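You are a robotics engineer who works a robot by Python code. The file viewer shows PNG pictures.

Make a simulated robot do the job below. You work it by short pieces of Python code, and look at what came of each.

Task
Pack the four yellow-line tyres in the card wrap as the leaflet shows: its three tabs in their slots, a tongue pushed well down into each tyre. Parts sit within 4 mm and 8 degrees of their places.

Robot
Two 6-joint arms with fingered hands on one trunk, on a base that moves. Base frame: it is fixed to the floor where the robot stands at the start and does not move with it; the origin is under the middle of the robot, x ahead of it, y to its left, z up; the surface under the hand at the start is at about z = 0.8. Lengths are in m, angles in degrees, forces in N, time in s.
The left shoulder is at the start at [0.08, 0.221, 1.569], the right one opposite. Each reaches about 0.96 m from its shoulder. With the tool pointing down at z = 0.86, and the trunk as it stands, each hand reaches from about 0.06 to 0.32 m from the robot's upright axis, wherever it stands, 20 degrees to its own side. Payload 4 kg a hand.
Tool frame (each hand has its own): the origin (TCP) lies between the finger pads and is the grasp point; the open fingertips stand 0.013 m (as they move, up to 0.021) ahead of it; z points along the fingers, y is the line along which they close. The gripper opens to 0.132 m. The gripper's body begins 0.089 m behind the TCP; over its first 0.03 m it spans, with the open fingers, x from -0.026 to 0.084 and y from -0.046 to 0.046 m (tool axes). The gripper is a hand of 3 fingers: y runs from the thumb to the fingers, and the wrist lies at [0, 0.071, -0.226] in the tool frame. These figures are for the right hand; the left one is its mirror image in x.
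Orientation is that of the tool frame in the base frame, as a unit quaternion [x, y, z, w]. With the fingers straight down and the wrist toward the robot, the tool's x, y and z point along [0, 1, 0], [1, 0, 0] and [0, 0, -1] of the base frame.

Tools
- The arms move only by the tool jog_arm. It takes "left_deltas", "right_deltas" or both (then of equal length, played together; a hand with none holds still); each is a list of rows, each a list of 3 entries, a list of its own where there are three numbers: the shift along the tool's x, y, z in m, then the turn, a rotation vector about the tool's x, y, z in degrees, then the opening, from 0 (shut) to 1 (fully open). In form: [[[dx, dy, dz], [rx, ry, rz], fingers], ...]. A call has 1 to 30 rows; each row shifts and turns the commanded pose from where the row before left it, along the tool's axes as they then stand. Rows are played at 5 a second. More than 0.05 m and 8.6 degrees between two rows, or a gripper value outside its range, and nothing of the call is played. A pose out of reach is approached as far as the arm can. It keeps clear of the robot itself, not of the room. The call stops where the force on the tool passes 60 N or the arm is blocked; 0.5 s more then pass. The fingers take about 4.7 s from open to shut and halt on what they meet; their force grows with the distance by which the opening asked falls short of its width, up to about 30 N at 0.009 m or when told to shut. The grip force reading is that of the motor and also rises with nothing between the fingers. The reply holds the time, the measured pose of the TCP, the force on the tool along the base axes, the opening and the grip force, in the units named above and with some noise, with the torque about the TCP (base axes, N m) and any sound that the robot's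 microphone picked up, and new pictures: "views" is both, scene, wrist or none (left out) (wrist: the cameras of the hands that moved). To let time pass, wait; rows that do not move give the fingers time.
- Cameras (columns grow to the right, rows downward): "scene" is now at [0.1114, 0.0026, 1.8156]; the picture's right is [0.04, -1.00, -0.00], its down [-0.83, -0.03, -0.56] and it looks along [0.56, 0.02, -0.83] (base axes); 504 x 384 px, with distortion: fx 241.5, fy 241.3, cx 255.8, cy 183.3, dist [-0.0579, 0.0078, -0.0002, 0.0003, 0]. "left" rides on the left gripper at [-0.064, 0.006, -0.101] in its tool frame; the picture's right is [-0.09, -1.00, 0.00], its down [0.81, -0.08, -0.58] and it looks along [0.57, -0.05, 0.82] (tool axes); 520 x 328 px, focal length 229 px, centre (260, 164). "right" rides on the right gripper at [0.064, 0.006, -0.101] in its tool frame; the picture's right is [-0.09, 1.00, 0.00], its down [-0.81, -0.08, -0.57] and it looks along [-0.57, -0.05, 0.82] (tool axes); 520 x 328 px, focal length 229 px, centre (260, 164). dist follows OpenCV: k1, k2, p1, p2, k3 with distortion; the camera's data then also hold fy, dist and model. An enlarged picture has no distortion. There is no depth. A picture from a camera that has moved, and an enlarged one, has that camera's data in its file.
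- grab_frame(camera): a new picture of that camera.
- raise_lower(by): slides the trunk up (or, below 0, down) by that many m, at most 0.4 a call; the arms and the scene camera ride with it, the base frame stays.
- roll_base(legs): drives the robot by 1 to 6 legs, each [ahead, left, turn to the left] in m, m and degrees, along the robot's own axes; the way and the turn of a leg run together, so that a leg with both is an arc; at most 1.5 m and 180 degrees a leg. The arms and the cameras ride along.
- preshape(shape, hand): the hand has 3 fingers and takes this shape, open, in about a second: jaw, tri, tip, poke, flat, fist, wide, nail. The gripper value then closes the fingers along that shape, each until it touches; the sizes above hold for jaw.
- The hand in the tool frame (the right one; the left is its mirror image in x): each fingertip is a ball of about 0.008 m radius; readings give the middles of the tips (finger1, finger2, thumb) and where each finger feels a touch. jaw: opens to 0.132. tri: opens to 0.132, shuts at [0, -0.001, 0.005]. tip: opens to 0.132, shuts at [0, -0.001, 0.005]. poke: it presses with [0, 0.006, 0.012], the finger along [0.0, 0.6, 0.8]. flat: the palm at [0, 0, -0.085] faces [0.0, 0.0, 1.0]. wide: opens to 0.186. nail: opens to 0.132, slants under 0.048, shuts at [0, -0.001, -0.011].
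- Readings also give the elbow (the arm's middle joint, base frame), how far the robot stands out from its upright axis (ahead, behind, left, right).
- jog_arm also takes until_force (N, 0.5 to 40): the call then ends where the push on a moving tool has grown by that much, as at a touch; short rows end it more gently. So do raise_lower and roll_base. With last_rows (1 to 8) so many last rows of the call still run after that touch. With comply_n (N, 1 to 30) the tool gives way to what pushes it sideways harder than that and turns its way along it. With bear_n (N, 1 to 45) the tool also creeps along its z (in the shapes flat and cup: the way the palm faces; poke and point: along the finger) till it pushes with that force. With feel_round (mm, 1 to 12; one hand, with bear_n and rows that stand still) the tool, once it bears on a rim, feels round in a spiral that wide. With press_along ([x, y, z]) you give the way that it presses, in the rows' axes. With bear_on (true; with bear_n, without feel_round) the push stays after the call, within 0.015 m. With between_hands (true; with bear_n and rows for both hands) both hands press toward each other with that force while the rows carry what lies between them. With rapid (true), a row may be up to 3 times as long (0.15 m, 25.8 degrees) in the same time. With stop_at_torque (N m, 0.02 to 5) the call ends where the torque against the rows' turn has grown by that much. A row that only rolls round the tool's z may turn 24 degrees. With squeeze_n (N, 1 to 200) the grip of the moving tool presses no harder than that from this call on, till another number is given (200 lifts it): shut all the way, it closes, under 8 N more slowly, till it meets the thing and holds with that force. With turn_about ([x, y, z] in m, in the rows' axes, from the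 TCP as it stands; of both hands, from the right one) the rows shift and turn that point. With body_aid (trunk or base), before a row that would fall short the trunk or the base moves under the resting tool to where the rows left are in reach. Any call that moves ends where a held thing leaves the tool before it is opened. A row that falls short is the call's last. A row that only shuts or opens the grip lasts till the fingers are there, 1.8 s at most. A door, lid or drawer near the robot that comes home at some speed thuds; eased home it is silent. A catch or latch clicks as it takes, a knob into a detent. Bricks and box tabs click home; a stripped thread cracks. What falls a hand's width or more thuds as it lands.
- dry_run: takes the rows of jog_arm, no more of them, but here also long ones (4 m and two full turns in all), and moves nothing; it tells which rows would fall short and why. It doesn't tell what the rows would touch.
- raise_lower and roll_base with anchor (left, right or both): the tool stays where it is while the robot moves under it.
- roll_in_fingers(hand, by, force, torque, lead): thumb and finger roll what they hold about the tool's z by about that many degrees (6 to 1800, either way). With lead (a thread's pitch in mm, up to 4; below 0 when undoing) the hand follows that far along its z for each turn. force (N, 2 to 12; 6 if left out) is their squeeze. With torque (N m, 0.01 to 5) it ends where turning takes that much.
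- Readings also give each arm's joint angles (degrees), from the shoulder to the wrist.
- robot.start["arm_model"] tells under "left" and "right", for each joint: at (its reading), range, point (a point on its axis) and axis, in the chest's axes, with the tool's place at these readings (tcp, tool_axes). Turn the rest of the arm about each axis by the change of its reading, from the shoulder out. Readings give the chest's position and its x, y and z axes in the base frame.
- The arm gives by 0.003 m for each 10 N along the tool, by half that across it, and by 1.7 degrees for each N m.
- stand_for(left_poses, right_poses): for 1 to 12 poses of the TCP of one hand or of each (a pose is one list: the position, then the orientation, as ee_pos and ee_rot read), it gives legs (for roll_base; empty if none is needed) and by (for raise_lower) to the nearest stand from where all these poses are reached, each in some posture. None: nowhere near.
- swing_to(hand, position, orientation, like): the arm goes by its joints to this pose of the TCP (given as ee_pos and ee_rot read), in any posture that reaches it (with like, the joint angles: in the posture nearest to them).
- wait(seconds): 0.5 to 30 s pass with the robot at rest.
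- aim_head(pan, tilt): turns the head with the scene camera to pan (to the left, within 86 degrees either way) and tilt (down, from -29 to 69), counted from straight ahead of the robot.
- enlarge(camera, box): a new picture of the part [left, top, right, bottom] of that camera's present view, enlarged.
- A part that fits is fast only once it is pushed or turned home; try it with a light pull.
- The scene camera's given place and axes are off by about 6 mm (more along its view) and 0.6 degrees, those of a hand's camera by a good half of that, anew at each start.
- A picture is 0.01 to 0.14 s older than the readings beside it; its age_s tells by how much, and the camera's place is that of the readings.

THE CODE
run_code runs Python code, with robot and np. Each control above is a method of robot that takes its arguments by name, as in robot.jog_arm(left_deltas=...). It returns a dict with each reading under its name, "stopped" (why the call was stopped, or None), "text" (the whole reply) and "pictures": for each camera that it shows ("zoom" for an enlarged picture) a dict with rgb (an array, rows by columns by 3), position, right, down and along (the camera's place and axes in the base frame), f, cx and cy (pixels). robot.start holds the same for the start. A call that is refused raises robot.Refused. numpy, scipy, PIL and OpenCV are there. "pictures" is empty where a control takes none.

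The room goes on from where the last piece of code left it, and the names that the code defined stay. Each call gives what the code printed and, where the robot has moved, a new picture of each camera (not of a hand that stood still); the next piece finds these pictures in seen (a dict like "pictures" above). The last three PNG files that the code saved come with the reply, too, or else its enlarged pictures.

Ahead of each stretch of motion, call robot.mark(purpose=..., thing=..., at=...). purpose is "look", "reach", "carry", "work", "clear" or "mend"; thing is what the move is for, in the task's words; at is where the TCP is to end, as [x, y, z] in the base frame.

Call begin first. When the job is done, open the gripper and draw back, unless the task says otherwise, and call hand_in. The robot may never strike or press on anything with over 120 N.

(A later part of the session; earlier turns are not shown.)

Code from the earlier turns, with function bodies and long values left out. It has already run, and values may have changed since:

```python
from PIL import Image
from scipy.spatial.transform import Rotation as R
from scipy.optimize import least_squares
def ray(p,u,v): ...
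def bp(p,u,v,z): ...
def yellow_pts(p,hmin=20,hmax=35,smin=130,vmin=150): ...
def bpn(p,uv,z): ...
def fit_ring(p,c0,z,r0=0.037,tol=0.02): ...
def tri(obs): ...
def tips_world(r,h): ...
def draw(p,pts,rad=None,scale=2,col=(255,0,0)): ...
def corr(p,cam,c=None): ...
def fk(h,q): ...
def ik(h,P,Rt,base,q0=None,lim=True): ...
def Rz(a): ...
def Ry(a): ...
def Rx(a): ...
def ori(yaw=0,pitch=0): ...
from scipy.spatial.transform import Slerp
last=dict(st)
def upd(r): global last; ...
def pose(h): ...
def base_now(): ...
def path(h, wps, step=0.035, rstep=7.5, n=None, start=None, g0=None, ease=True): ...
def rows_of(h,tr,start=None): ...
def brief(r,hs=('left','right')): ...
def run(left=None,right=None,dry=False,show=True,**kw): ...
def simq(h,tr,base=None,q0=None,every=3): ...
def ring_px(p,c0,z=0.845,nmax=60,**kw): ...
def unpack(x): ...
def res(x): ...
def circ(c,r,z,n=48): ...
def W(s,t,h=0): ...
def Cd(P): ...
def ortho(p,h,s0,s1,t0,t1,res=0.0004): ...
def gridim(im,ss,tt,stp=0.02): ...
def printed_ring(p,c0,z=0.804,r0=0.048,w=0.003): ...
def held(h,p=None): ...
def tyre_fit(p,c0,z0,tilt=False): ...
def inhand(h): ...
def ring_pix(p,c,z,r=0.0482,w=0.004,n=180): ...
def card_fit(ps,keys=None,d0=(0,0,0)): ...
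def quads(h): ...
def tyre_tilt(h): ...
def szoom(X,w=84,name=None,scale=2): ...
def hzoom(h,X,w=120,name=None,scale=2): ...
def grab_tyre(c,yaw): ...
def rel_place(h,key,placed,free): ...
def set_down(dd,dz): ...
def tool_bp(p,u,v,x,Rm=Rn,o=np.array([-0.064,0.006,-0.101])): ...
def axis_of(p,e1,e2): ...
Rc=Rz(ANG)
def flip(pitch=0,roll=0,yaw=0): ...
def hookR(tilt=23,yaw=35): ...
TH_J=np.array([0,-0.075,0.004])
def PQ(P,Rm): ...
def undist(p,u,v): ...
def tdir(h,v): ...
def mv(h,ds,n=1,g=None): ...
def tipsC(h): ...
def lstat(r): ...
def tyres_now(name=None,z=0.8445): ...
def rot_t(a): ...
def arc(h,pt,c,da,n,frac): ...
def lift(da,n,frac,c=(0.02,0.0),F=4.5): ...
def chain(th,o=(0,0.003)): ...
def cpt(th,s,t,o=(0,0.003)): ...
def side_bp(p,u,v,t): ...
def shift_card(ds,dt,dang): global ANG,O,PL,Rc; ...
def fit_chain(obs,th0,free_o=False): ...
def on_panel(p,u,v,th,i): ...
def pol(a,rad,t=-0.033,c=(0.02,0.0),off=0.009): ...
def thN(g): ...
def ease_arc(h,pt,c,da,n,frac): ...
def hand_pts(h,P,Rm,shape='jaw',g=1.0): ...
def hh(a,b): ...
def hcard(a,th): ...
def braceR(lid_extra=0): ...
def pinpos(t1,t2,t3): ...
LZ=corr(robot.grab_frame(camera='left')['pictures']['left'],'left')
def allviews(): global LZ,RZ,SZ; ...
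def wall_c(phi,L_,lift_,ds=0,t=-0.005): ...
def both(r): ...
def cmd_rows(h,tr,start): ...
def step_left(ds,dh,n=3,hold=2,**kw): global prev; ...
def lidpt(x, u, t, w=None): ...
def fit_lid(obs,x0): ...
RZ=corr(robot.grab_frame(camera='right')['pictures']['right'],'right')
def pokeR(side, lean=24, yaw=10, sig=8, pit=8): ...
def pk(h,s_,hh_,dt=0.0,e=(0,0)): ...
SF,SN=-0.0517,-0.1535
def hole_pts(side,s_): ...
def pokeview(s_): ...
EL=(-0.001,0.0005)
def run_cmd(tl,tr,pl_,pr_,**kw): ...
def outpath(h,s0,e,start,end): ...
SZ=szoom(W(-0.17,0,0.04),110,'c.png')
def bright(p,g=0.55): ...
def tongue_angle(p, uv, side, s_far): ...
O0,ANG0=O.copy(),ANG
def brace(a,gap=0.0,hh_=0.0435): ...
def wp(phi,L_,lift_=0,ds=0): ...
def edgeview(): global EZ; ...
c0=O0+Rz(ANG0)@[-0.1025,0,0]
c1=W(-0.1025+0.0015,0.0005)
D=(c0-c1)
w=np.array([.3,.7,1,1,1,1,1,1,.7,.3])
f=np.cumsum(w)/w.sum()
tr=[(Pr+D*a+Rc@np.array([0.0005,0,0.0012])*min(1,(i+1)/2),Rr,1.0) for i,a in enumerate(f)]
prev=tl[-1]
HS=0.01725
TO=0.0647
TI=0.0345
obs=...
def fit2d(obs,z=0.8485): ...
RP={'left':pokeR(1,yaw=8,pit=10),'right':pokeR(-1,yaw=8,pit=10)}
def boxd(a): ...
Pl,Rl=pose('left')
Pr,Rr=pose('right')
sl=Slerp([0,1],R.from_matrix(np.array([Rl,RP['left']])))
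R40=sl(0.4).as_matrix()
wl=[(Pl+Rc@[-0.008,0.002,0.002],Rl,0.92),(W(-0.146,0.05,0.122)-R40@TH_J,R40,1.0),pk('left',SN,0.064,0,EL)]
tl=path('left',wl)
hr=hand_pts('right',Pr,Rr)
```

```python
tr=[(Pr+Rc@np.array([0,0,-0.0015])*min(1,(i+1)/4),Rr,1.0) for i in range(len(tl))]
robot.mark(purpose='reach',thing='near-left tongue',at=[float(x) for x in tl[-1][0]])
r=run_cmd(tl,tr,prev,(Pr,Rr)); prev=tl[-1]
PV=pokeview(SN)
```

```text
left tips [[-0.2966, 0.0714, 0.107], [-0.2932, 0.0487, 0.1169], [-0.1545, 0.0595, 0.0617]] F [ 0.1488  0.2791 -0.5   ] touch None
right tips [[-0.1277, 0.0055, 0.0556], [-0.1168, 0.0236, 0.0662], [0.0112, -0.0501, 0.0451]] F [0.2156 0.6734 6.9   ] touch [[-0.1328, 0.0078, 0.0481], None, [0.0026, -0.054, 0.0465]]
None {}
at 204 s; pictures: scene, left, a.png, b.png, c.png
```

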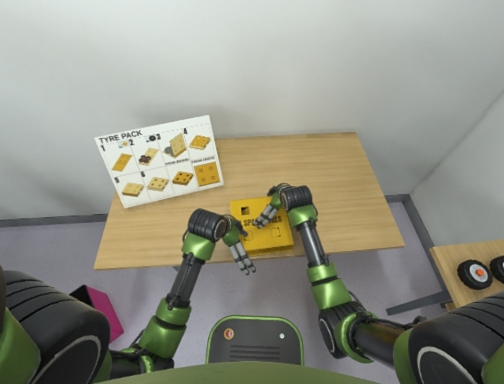

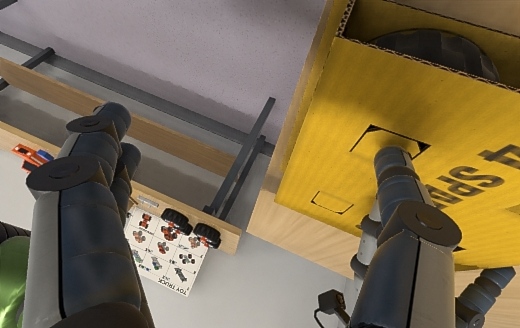

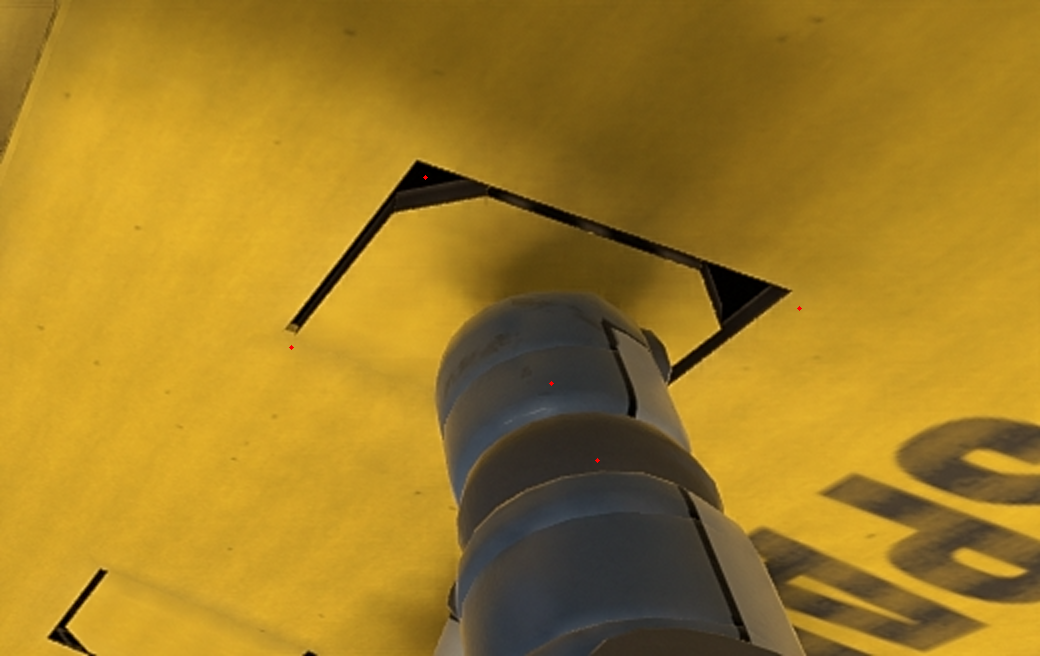

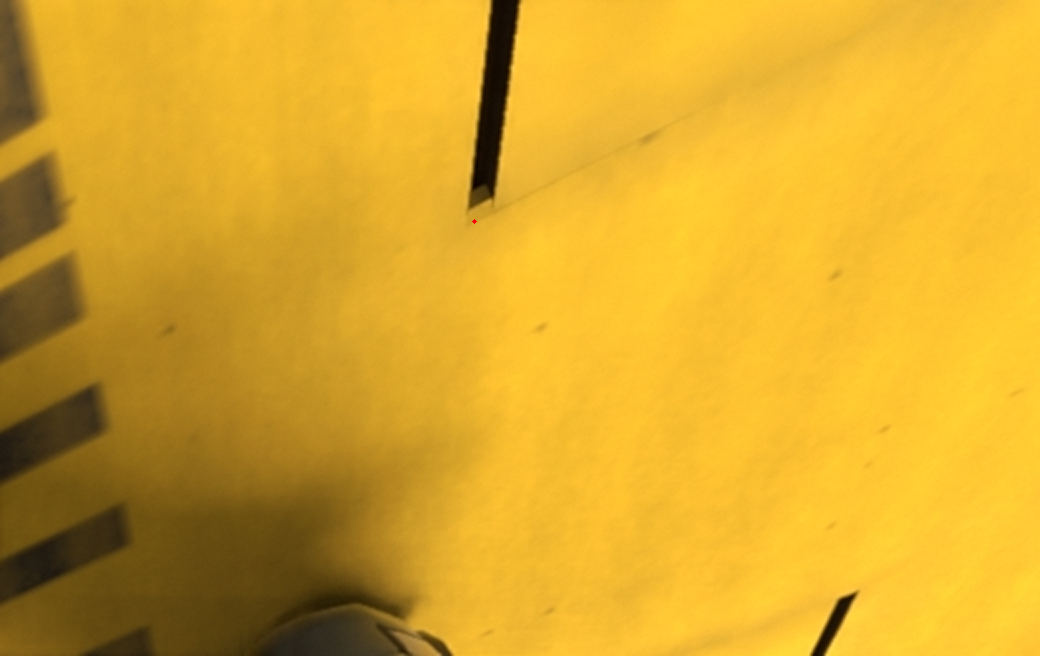

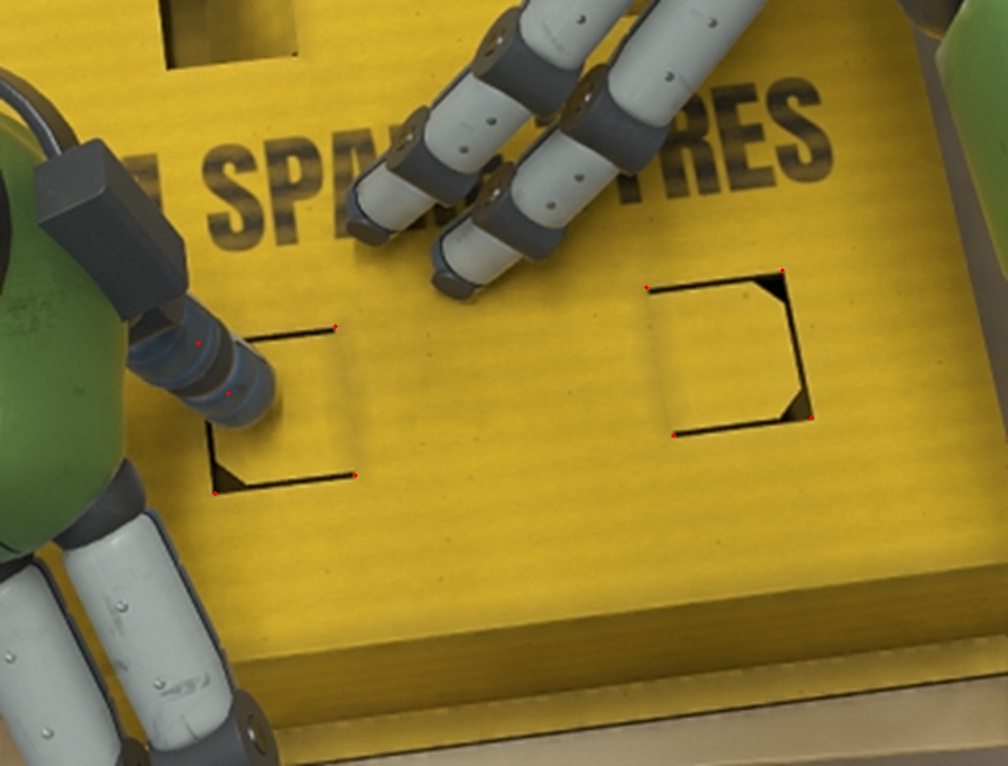

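```python
tl=[pk('left',SN,h_,dt,EL) for h_,dt in((0.057,0),(0.052,0),(0.047,0),(0.042,0),(0.037,0),(0.032,0.0005),(0.028,0.0015),(0.026,0.0033))]
robot.mark(purpose='work',thing='near-left tongue',at=[float(x) for x in tl[-1][0]])
r=run(left=tl+[tl[-1]]*3,until_force=8,show=False); both(r); prev=tl[-1]
allviews()
```

```text
left tips [[-0.2967, 0.0497, 0.0709], [-0.293, 0.027, 0.0808], [-0.1543, 0.0393, 0.0259]] F [0.1026 1.9807 0.5   ] touch [None, None, [-0.1541, 0.0318, 0.0294]]
right tips [[-0.1275, 0.0053, 0.0559], [-0.1166, 0.0234, 0.0664], [0.0113, -0.0504, 0.0452]] F [-0.351  -0.8736  7.15  ] touch [[-0.133, 0.0076, 0.0481], None, [0.0014, -0.0529, 0.0475]]
None {}
at 207 s; pictures: scene, left, a.png, b.png, c.png
```

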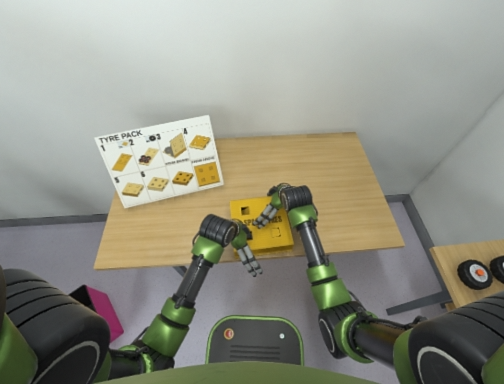

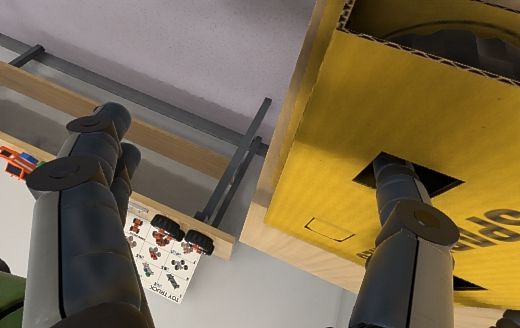

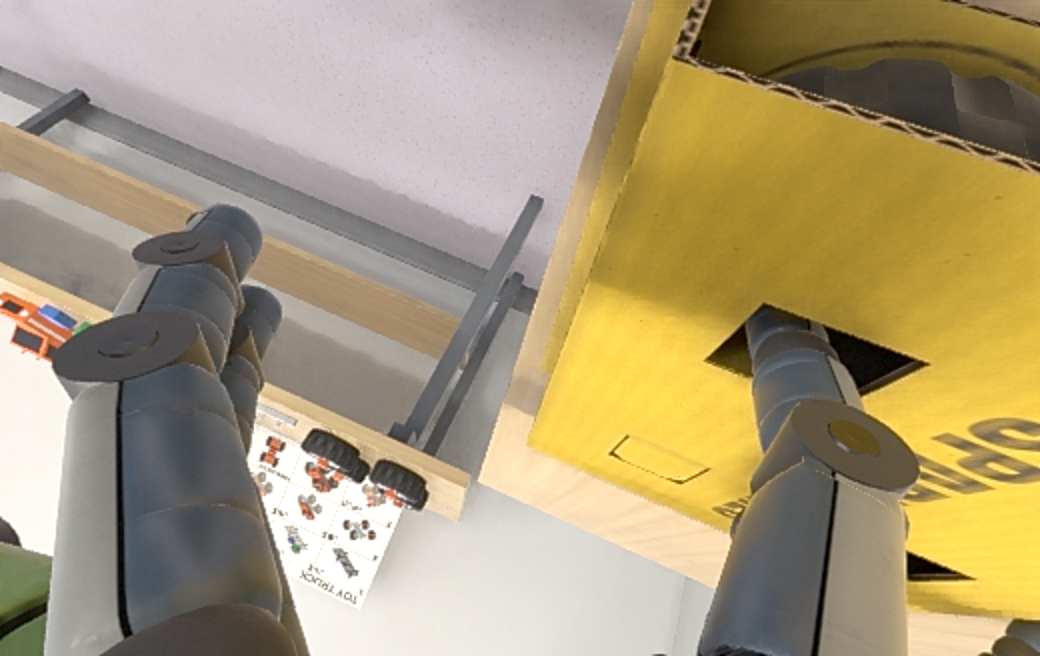

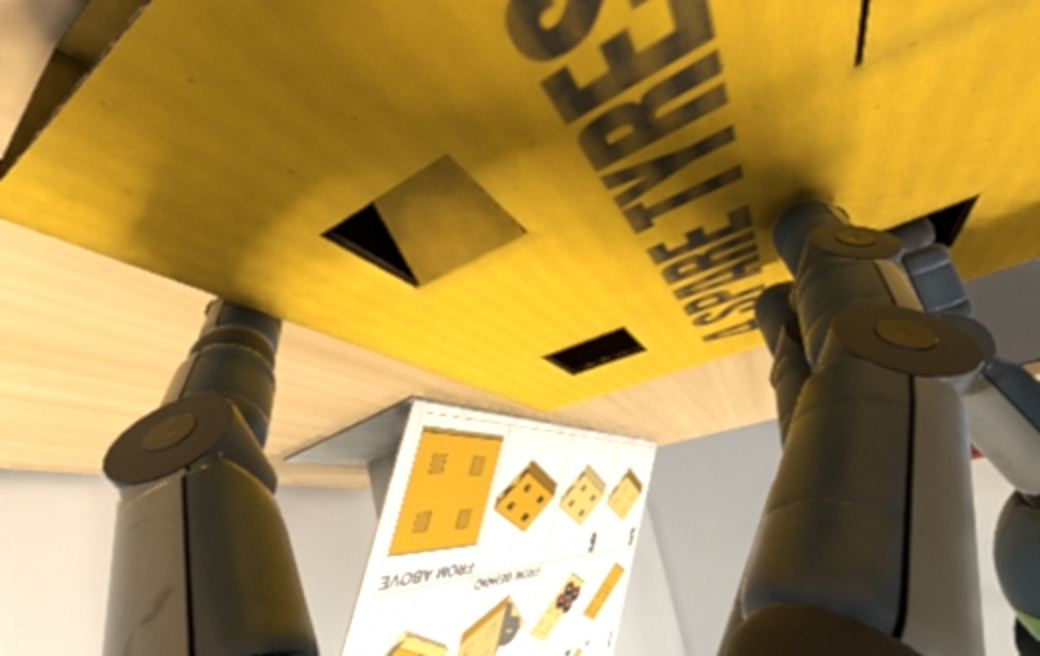

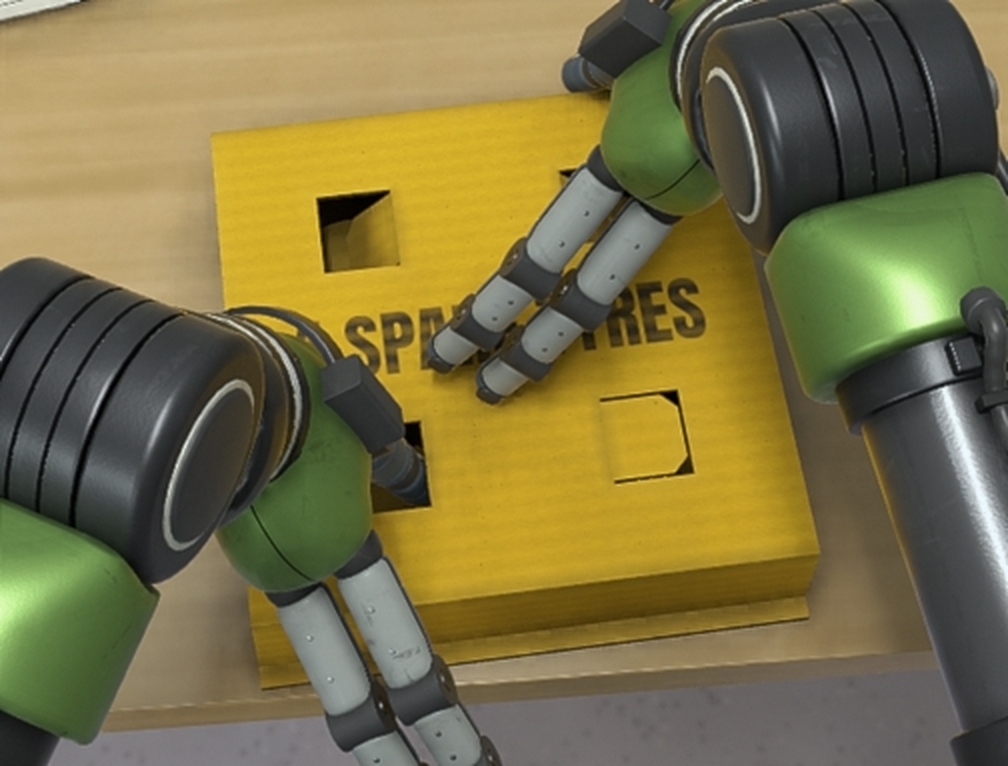

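```python
for i in range(2):
    r=upd(robot.wait(seconds=1.5)); both(r)
p=hzoom('left',W(SN,0.09,0.01),200,'a.png')
```

```text
left tips [[-0.2968, 0.0498, 0.0708], [-0.293, 0.0271, 0.0807], [-0.1544, 0.0395, 0.0258]] F [0.4813 1.5818 0.19  ] touch [None, None, [-0.155, 0.032, 0.0291]]
right tips [[-0.1276, 0.0053, 0.0559], [-0.1167, 0.0234, 0.0664], [0.0112, -0.0504, 0.0452]] F [-0.2442 -0.9019  7.54  ] touch [[-0.1331, 0.0078, 0.0483], None, [0.0008, -0.0538, 0.0465]]
None {}
left tips [[-0.2969, 0.0498, 0.0703], [-0.2932, 0.0272, 0.0803], [-0.1539, 0.0395, 0.0267]] F [0.0023 1.3892 0.44  ] touch [None, None, [-0.1548, 0.0316, 0.0287]]
right tips [[-0.1276, 0.0054, 0.0559], [-0.1167, 0.0235, 0.0664], [0.0113, -0.0503, 0.0452]] F [-0.0641 -0.5571  7.19  ] touch [[-0.133, 0.0071, 0.0487], None, [0.001, -0.0529, 0.0471]]
None {}
at 210 s; pictures: scene, a.png
```

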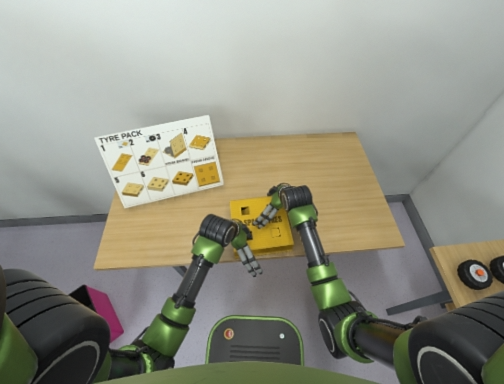

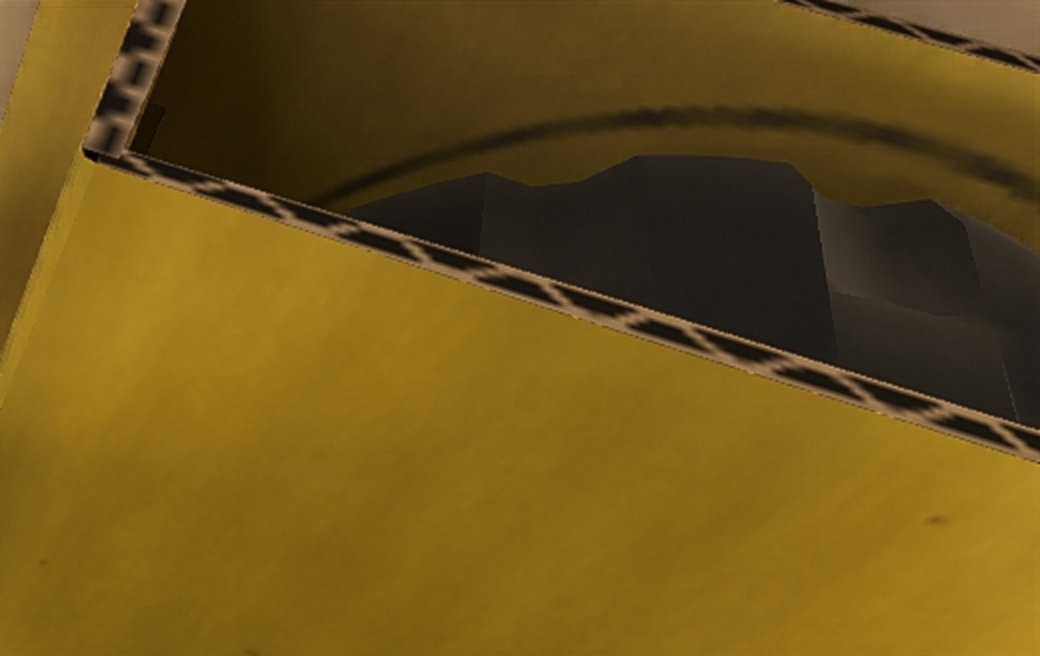

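```python
r=upd(robot.wait(seconds=3)); both(r)
```

```text
left tips [[-0.2968, 0.0497, 0.0705], [-0.2931, 0.027, 0.0804], [-0.1543, 0.0395, 0.0256]] F [ 0.4284  1.5096 -0.36  ] touch [None, None, [-0.1546, 0.0315, 0.0285]]
right tips [[-0.1277, 0.0055, 0.0561], [-0.1168, 0.0236, 0.0666], [0.0112, -0.0501, 0.0448]] F [-0.3849 -0.6549  7.57  ] touch [[-0.1331, 0.008, 0.049], None, [0.0019, -0.0522, 0.0476]]
None {}
at 213 s; pictures: scene
```

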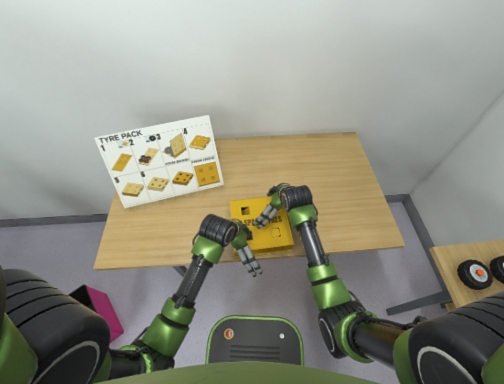

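```python
tl=[pk('left',SN,h_,dt,EL) for h_,dt in((0.0265,0.0005),(0.030,0),(0.035,-0.0005),(0.040,-0.001),(0.046,-0.001),(0.052,0),(0.060,0.002),(0.068,0.005))]
robot.mark(purpose='clear',thing='near-left tongue',at=[float(x) for x in tl[-1][0]])
r=upd(robot.jog_arm(left_deltas=cmd_rows('left',tl,prev),until_force=6)); both(r); prev=tl[-1]
allviews(); TZ=szoom(W(-0.1,0.05,0.04),70,'b.png')
```

```text
left tips [[-0.2963, 0.0668, 0.1145], [-0.2926, 0.0442, 0.1245], [-0.1537, 0.0563, 0.0701]] F [-0.1637  0.2306  0.1   ] touch None
right tips [[-0.1275, 0.0054, 0.0558], [-0.1166, 0.0235, 0.0664], [0.0112, -0.051, 0.046]] F [-0.5933 -0.5079  8.9   ] touch [[-0.1328, 0.0069, 0.0484], None, [0.0014, -0.0525, 0.0466]]
None {}
at 215 s; pictures: scene, left, a.png, c.png, b.png
```

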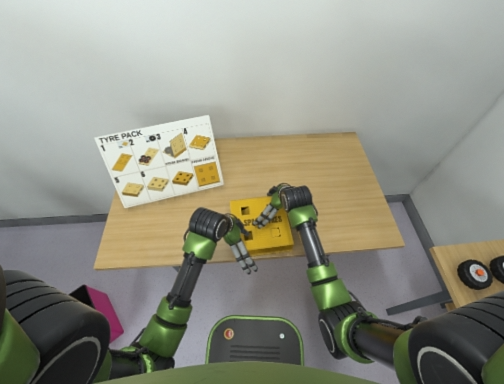

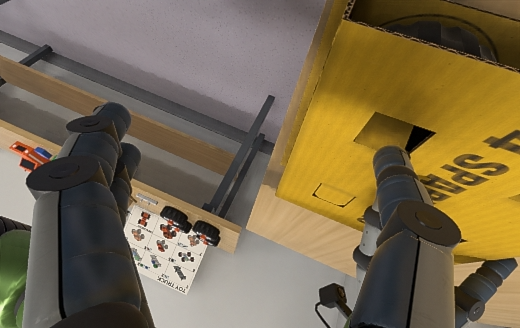

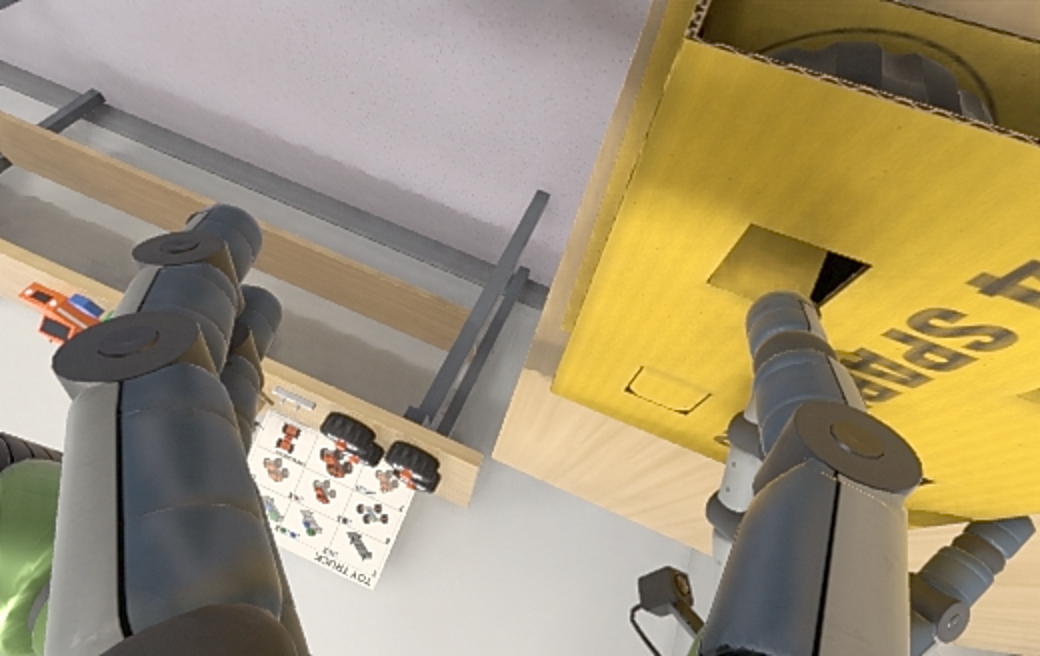

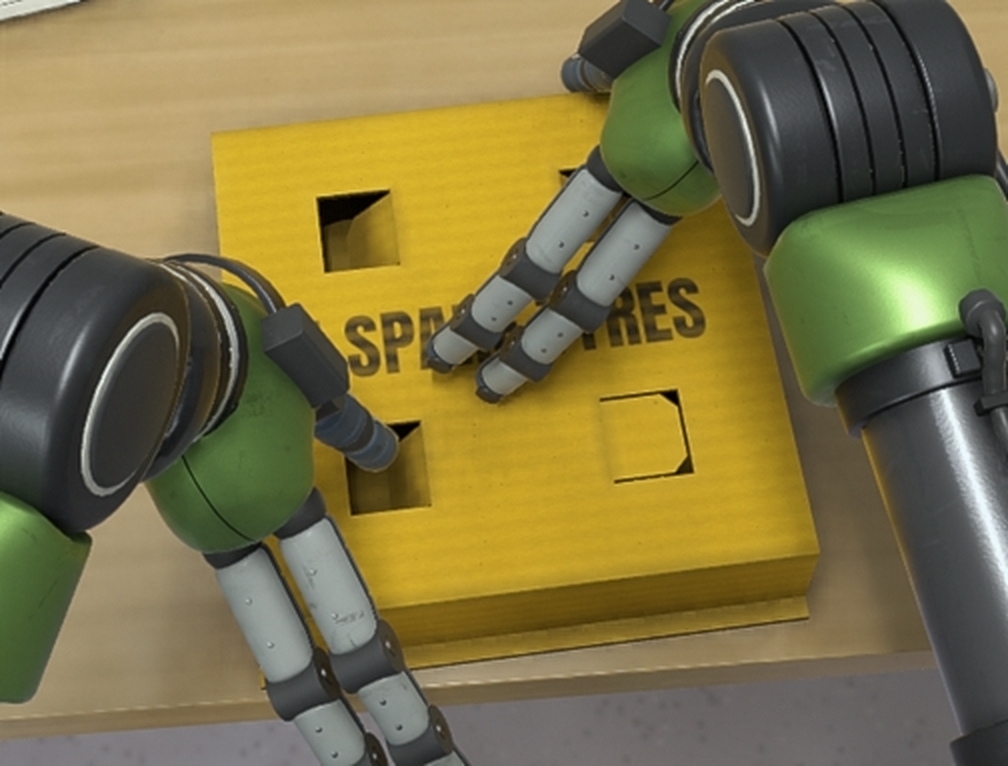

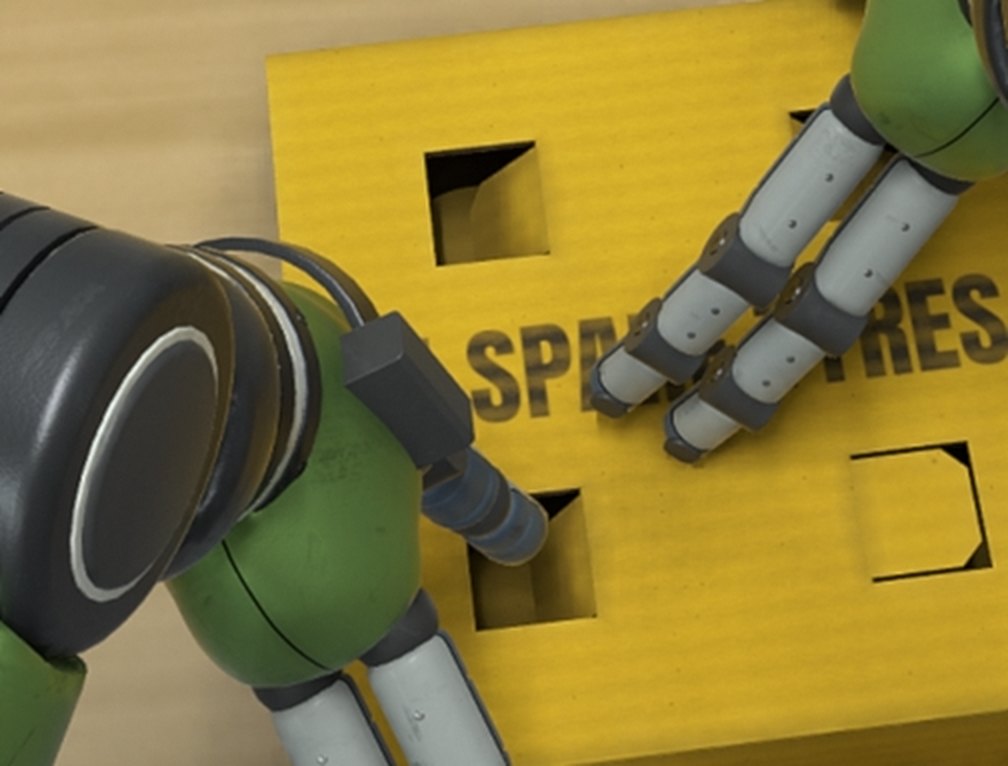

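```python
def tang(p,uv,side,s0):
    X=tongue_angle(p,uv,side,s0+0.0163); v=np.array([abs(X[1])-0.0345,0.0465-X[2]]); L=np.linalg.norm(v)
    return X.round(4),round(L,4),round(np.degrees(np.arctan2(v[1],v[0])+np.arcsin(0.0015/L)),1)
print('NL',tang(LZ,(830,251),1,SN),tang(TZ,(550,518),1,SN)); print('FL',tang(TZ,(483,181),1,SF)); print('FR',tang(RZ,(372,202),-1,SF))
def tipang(p,uv,side,Lt=0.0293):
    d=ray(p,uv[0]/2,uv[1]/2)@Rc; o=Cd(p['position'])
    def f(a):
        a=np.radians(a[0]); t=side*(0.0345+Lt*np.cos(a)+0.0015*np.sin(a)); h_=0.0465-Lt*np.sin(a)+0.0015*np.cos(a)
        X=o+d*(h_-o[2])/d[2]; return [(X[1]-t)*1000]
    return least_squares(f,[55.]).x.round(1)
print(tipang(TZ,(534,618),1),tipang(TZ,(472,235),1))
A=szoom(W(SF,0.05,0.04),30); B=szoom(W(SN,0.05,0.04),30)
Image.fromarray(np.clip((np.hstack([A['rgb'],B['rgb']])/255.)**0.55*300,0,255).astype(np.uint8)).save('a.png')
```

```text
NL (array([-0.1372,  0.0459,  0.0251]), np.float64(0.0243), np.float64(65.4)) (array([-0.1372,  0.0427,  0.0333]), np.float64(0.0155), np.float64(63.6))
FL (array([-0.0354,  0.0491,  0.0299]), np.float64(0.0221), np.float64(52.5))
FR (array([-0.0354, -0.0519,  0.0339]), np.float64(0.0215), np.float64(40.0))
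[61.9] [51.8]
at 215 s; pictures: a.png
```

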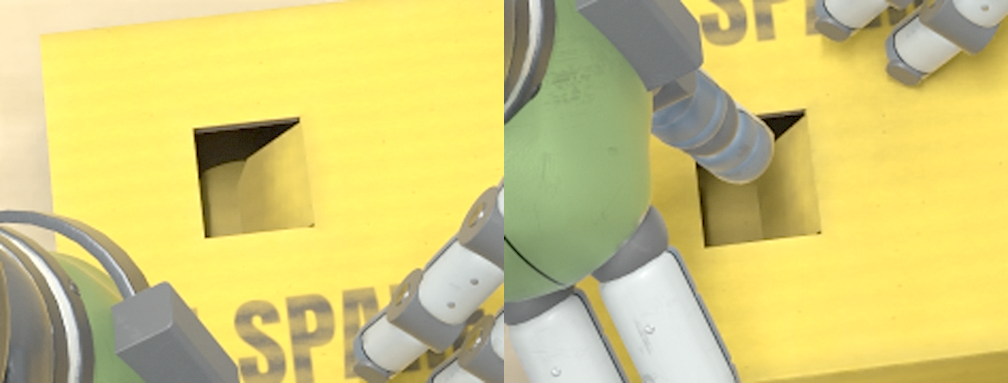

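```python
Pr,Rr=pose('right'); hr=hand_pts('right',Pr,Rr)
tl=path('left',[pk('left',(SN+SF)/2,0.072,0.003,EL),pk('left',SF,0.064,0.0,EL)],step=0.025)
dn=[pk('left',SF,h_,dt,EL) for h_,dt in((0.057,0),(0.050,0),(0.043,0),(0.037,0),(0.032,0.0005),(0.028,0.0015),(0.026,0.0033))]
for P_,R_,g in tl+dn:
    a=hand_pts('left',P_,R_,'jaw',g); print(Cd(P_+R_@TH_J).round(3),Cd(P_+R_@np.array([-0.012,0.074,0.005])).round(3),np.round(boxd(a),3),round(hh(a,hr),3))
r_=run(left=tl+dn,dry=True)
```

```text
[-0.147  0.057  0.071] [-0.289  0.067  0.115] [0.013 0.061] 0.026
[-0.132  0.058  0.072] [-0.275  0.069  0.116] [0.014 0.062] 0.019
[-0.113  0.059  0.072] [-0.255  0.07   0.116] [0.014 0.062] 0.017
[-0.093  0.059  0.072] [-0.236  0.07   0.116] [0.014 0.062] 0.024
[-0.074  0.059  0.069] [-0.216  0.07   0.113] [0.011 0.059] 0.037
[-0.059  0.059  0.066] [-0.202  0.07   0.11 ] [0.008 0.056] 0.049
[-0.053  0.059  0.064] [-0.195  0.07   0.108] [0.006 0.054] 0.055
[-0.053  0.055  0.057] [-0.195  0.067  0.101] [-0.001  0.047] 0.054
[-0.053  0.052  0.05 ] [-0.195  0.064  0.094] [-0.008  0.04 ] 0.054
[-0.053  0.049  0.043] [-0.195  0.06   0.087] [-0.009  0.033] 0.055
[-0.053  0.047  0.037] [-0.195  0.058  0.081] [-0.009  0.027] 0.054
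[-0.053  0.044  0.032] [-0.195  0.055  0.076] [-0.009  0.022] 0.051
[-0.053  0.041  0.028] [-0.195  0.052  0.072] [-0.011  0.018] 0.048
[-0.053  0.039  0.026] [-0.195  0.05   0.07 ] [-0.011  0.016] 0.046
14 rows: every row is in reach
left fingertips at the last pose, as now bent (base frame): [[0.594, 0.029, 0.87], [0.6, 0.008, 0.88], [0.736, 0.042, 0.826]]
at 215 s; pictures: scene
```

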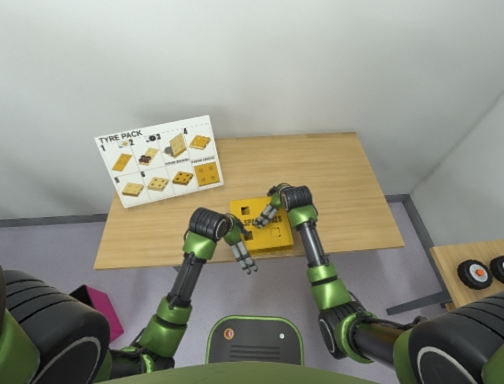

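```python
robot.mark(purpose='reach',thing='far-left tongue',at=[float(x) for x in tl[-1][0]])
r=upd(robot.jog_arm(left_deltas=cmd_rows('left',tl,prev))); prev=tl[-1]; both(r)
assert not r['stopped'] and abs(tipsC('left')[2][0]-SF)<0.0035
robot.mark(purpose='work',thing='far-left tongue',at=[float(x) for x in dn[-1][0]])
r=upd(robot.jog_arm(left_deltas=cmd_rows('left',dn+[dn[-1]]*5,prev),until_force=8)); both(r); prev=dn[-1]
allviews()
```

```text
left tips [[-0.1952, 0.0694, 0.1099], [-0.1916, 0.0467, 0.1198], [-0.0527, 0.0586, 0.0652]] F [ 0.0317 -0.4111 -0.5   ] touch None
right tips [[-0.1267, 0.0064, 0.0552], [-0.1167, 0.0234, 0.067], [0.0108, -0.0515, 0.046]] F [-0.0819  0.1153  7.    ] touch [[-0.1316, 0.0066, 0.0476], None, [0.0004, -0.053, 0.0465]]
None {}
left tips [[-0.1952, 0.0493, 0.0719], [-0.1916, 0.0266, 0.0818], [-0.0527, 0.039, 0.0273]] F [0.1713 1.8474 0.41  ] touch [None, None, [-0.0523, 0.0314, 0.0292]]
right tips [[-0.1265, 0.0064, 0.055], [-0.1165, 0.0233, 0.0668], [0.011, -0.0515, 0.0458]] F [ 0.2855 -0.7686  7.71  ] touch [[-0.1316, 0.0076, 0.049], None, [0.0018, -0.0525, 0.0457]]
None {}
at 220 s; pictures: scene, left, a.png, b.png, c.png
```

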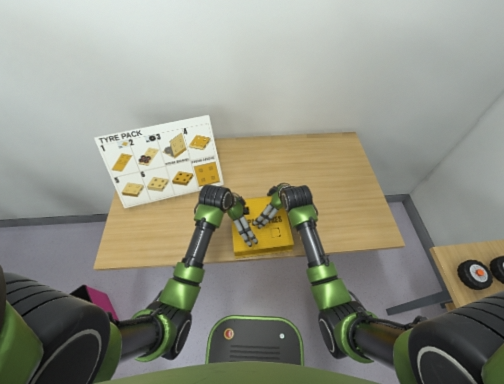

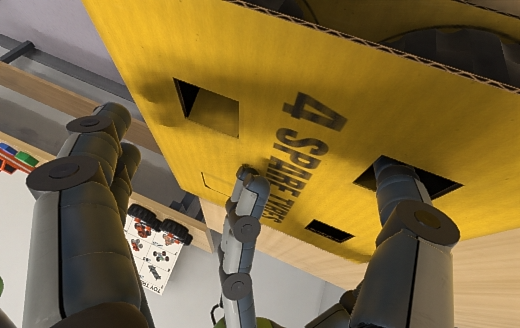

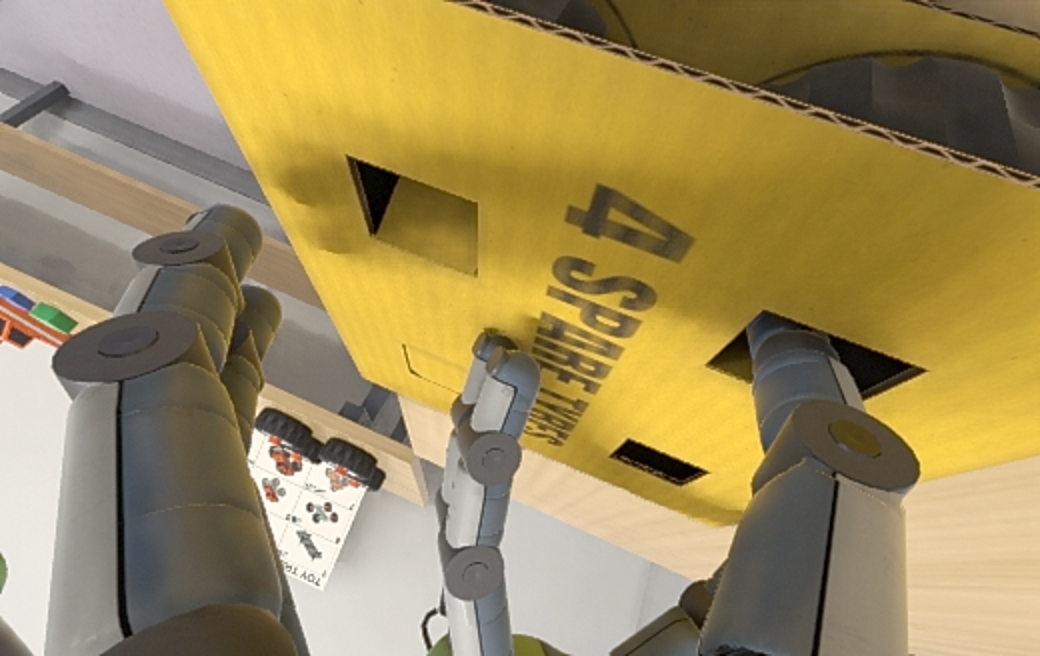

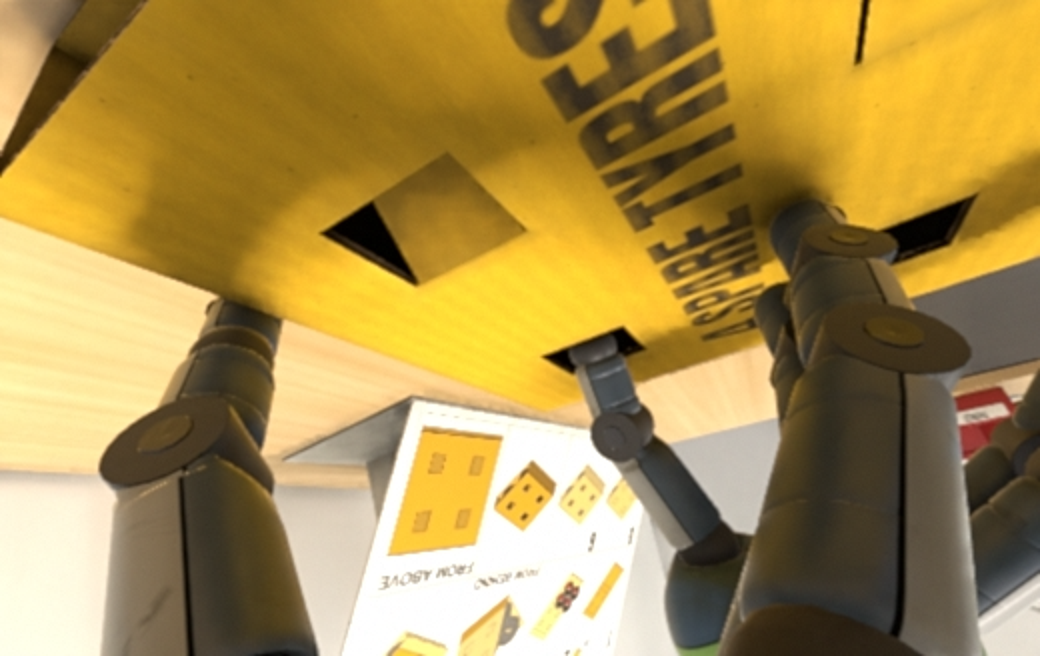

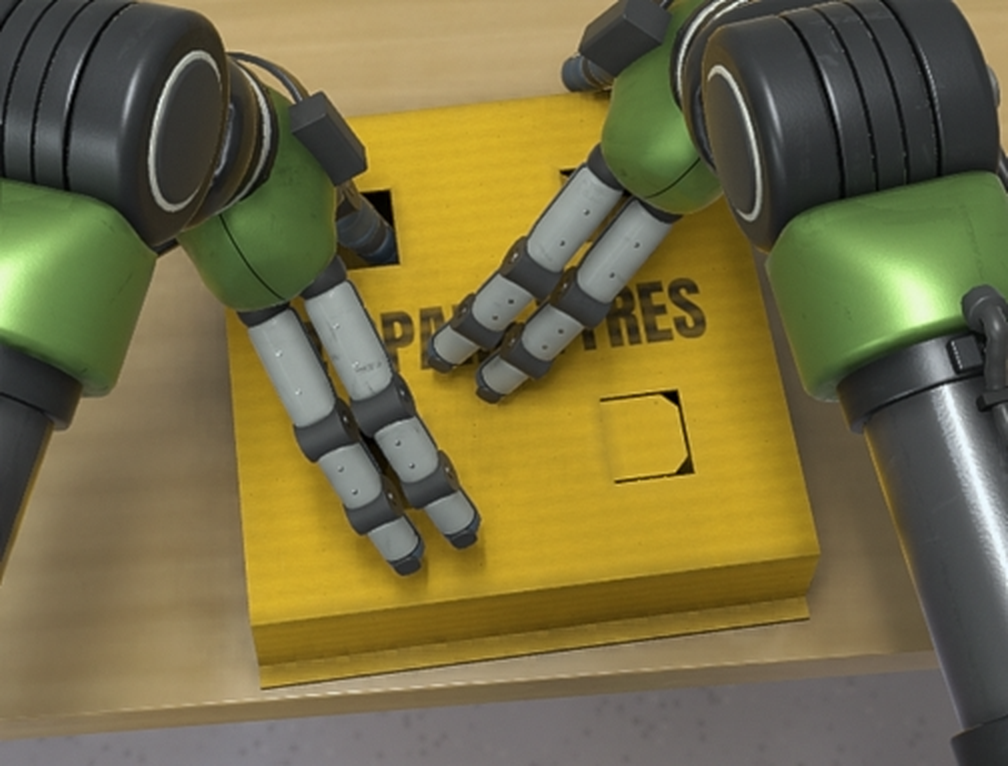

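```python
r=upd(robot.wait(seconds=4)); both(r)
UP=((0.0265,0.0005),(0.030,0),(0.035,-0.0005),(0.040,-0.001),(0.046,-0.001),(0.052,0),(0.060,0.002),(0.066,0.005))
tl=[pk('left',SF,h_,dt,EL) for h_,dt in UP]
robot.mark(purpose='clear',thing='far-left tongue',at=[float(x) for x in tl[-1][0]])
r=upd(robot.jog_arm(left_deltas=cmd_rows('left',tl,prev),until_force=6)); both(r); prev=tl[-1]
allviews(); TZ=szoom(W(-0.1,0.05,0.04),70,'b.png')
# plan the swap
Pr,Rr=pose('right'); sl=Slerp([0,1],R.from_matrix(np.array([Rr,RP['right']]))); 
Ra_=sl(0.12).as_matrix(); Rb_=sl(0.5).as_matrix()
wr=[(W(0.017,-0.051,0.053)-Ra_@TH_J,Ra_,1.0),(W(0.005,-0.054,0.071)-Rb_@TH_J,Rb_,1.0),pk('right',SF,0.064)]
tr=path('right',wr,n=11)
HL=lambda h_,s_=-0.103,t_=0.022:(W(s_,t_,h_)-RP['left']@TH_J,RP['left'],1.0)
tl=path('left',[HL(0.069,-0.066,0.05),HL(0.068,-0.088,0.036),HL(0.0595)],n=11,start=prev[:2])
for a_,b_ in zip(tl,tr):
    a=hand_pts('left',a_[0],a_[1]); b=hand_pts('right',b_[0],b_[1])
    print(Cd(a_[0]+a_[1]@TH_J).round(3),Cd(b_[0]+b_[1]@TH_J).round(3),Cd(b_[0]+b_[1]@np.array([0.012,0.074,0.005])).round(3),np.round(boxd(a)[0],3),np.round(boxd(b)[0],3),round(hh(a,b),3))
a=hand_pts('left',*HL(0.055)[:2])
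for s_ in(SF,-0.1,SN): print(round(hh(a,hand_pts('right',*pk('right',s_,0.026 if s_!=-0.1 else 0.07,0.004)[:2])),3))
r_=run(left=tl,right=tr,dry=True)
```

```text
left tips [[-0.1951, 0.0492, 0.0718], [-0.1915, 0.0265, 0.0817], [-0.0529, 0.0379, 0.0279]] F [ 0.5219  1.4025 -0.21  ] touch [None, None, [-0.0522, 0.0302, 0.029]]
right tips [[-0.1273, 0.0058, 0.0546], [-0.1166, 0.0234, 0.0665], [0.0109, -0.0518, 0.0457]] F [-0.3323 -0.6435  7.52  ] touch [[-0.1319, 0.0065, 0.048], None, [0.0015, -0.0538, 0.0478]]
None {}
left tips [[-0.1957, 0.0654, 0.1107], [-0.1921, 0.0427, 0.1206], [-0.0522, 0.0545, 0.0652]] F [-0.3926  0.6752  0.4   ] touch None
right tips [[-0.128, 0.0054, 0.0549], [-0.1166, 0.0232, 0.0668], [0.0116, -0.0521, 0.0452]] F [ 0.0652 -0.2139  8.5   ] touch [[-0.1317, 0.0061, 0.0485], None, [0.0012, -0.0537, 0.0476]]
None {}
[-0.055  0.054  0.067] [ 0.014 -0.051  0.048] [-0.125  0.003  0.059] 0.009 0.002 0.05
[-0.06   0.052  0.068] [ 0.017 -0.051  0.053] [-0.124 -0.002  0.067] 0.01 0.008 0.048
[-0.066  0.05   0.069] [ 0.016 -0.051  0.06 ] [-0.126 -0.009  0.077] 0.011 0.01 0.05
[-0.072  0.047  0.069] [ 0.013 -0.052  0.067] [-0.131 -0.018  0.088] 0.011 0.013 0.056
[-0.078  0.043  0.069] [ 0.008 -0.053  0.071] [-0.137 -0.027  0.096] 0.011 0.014 0.063
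[-0.084  0.039  0.068] [ 0.002 -0.055  0.07 ] [-0.144 -0.035  0.099] 0.011 0.013 0.069
[-0.089  0.035  0.068] [-0.007 -0.055  0.069] [-0.153 -0.044  0.102] 0.01 0.011 0.075
[-0.094  0.031  0.066] [-0.019 -0.056  0.068] [-0.164 -0.052  0.104] 0.008 0.01 0.072
[-0.098  0.027  0.063] [-0.034 -0.057  0.066] [-0.178 -0.06   0.106] 0.006 0.008 0.066
[-0.102  0.024  0.061] [-0.046 -0.058  0.065] [-0.189 -0.066  0.108] 0.003 0.007 0.062
[-0.103  0.022  0.06 ] [-0.052 -0.058  0.064] [-0.194 -0.069  0.108] 0.002 0.006 0.06
0.052
0.042
0.043
11 rows: every row is in reach
left fingertips at the last pose, as now bent (base frame): [[0.548, 0.006, 0.906], [0.555, -0.015, 0.915], [0.691, 0.018, 0.86]]
right fingertips at the last pose, as now bent (base frame): [[0.614, -0.086, 0.904], [0.614, -0.065, 0.914], [0.754, -0.052, 0.861]]
at 227 s; pictures: scene, left, a.png, c.png, b.png
```

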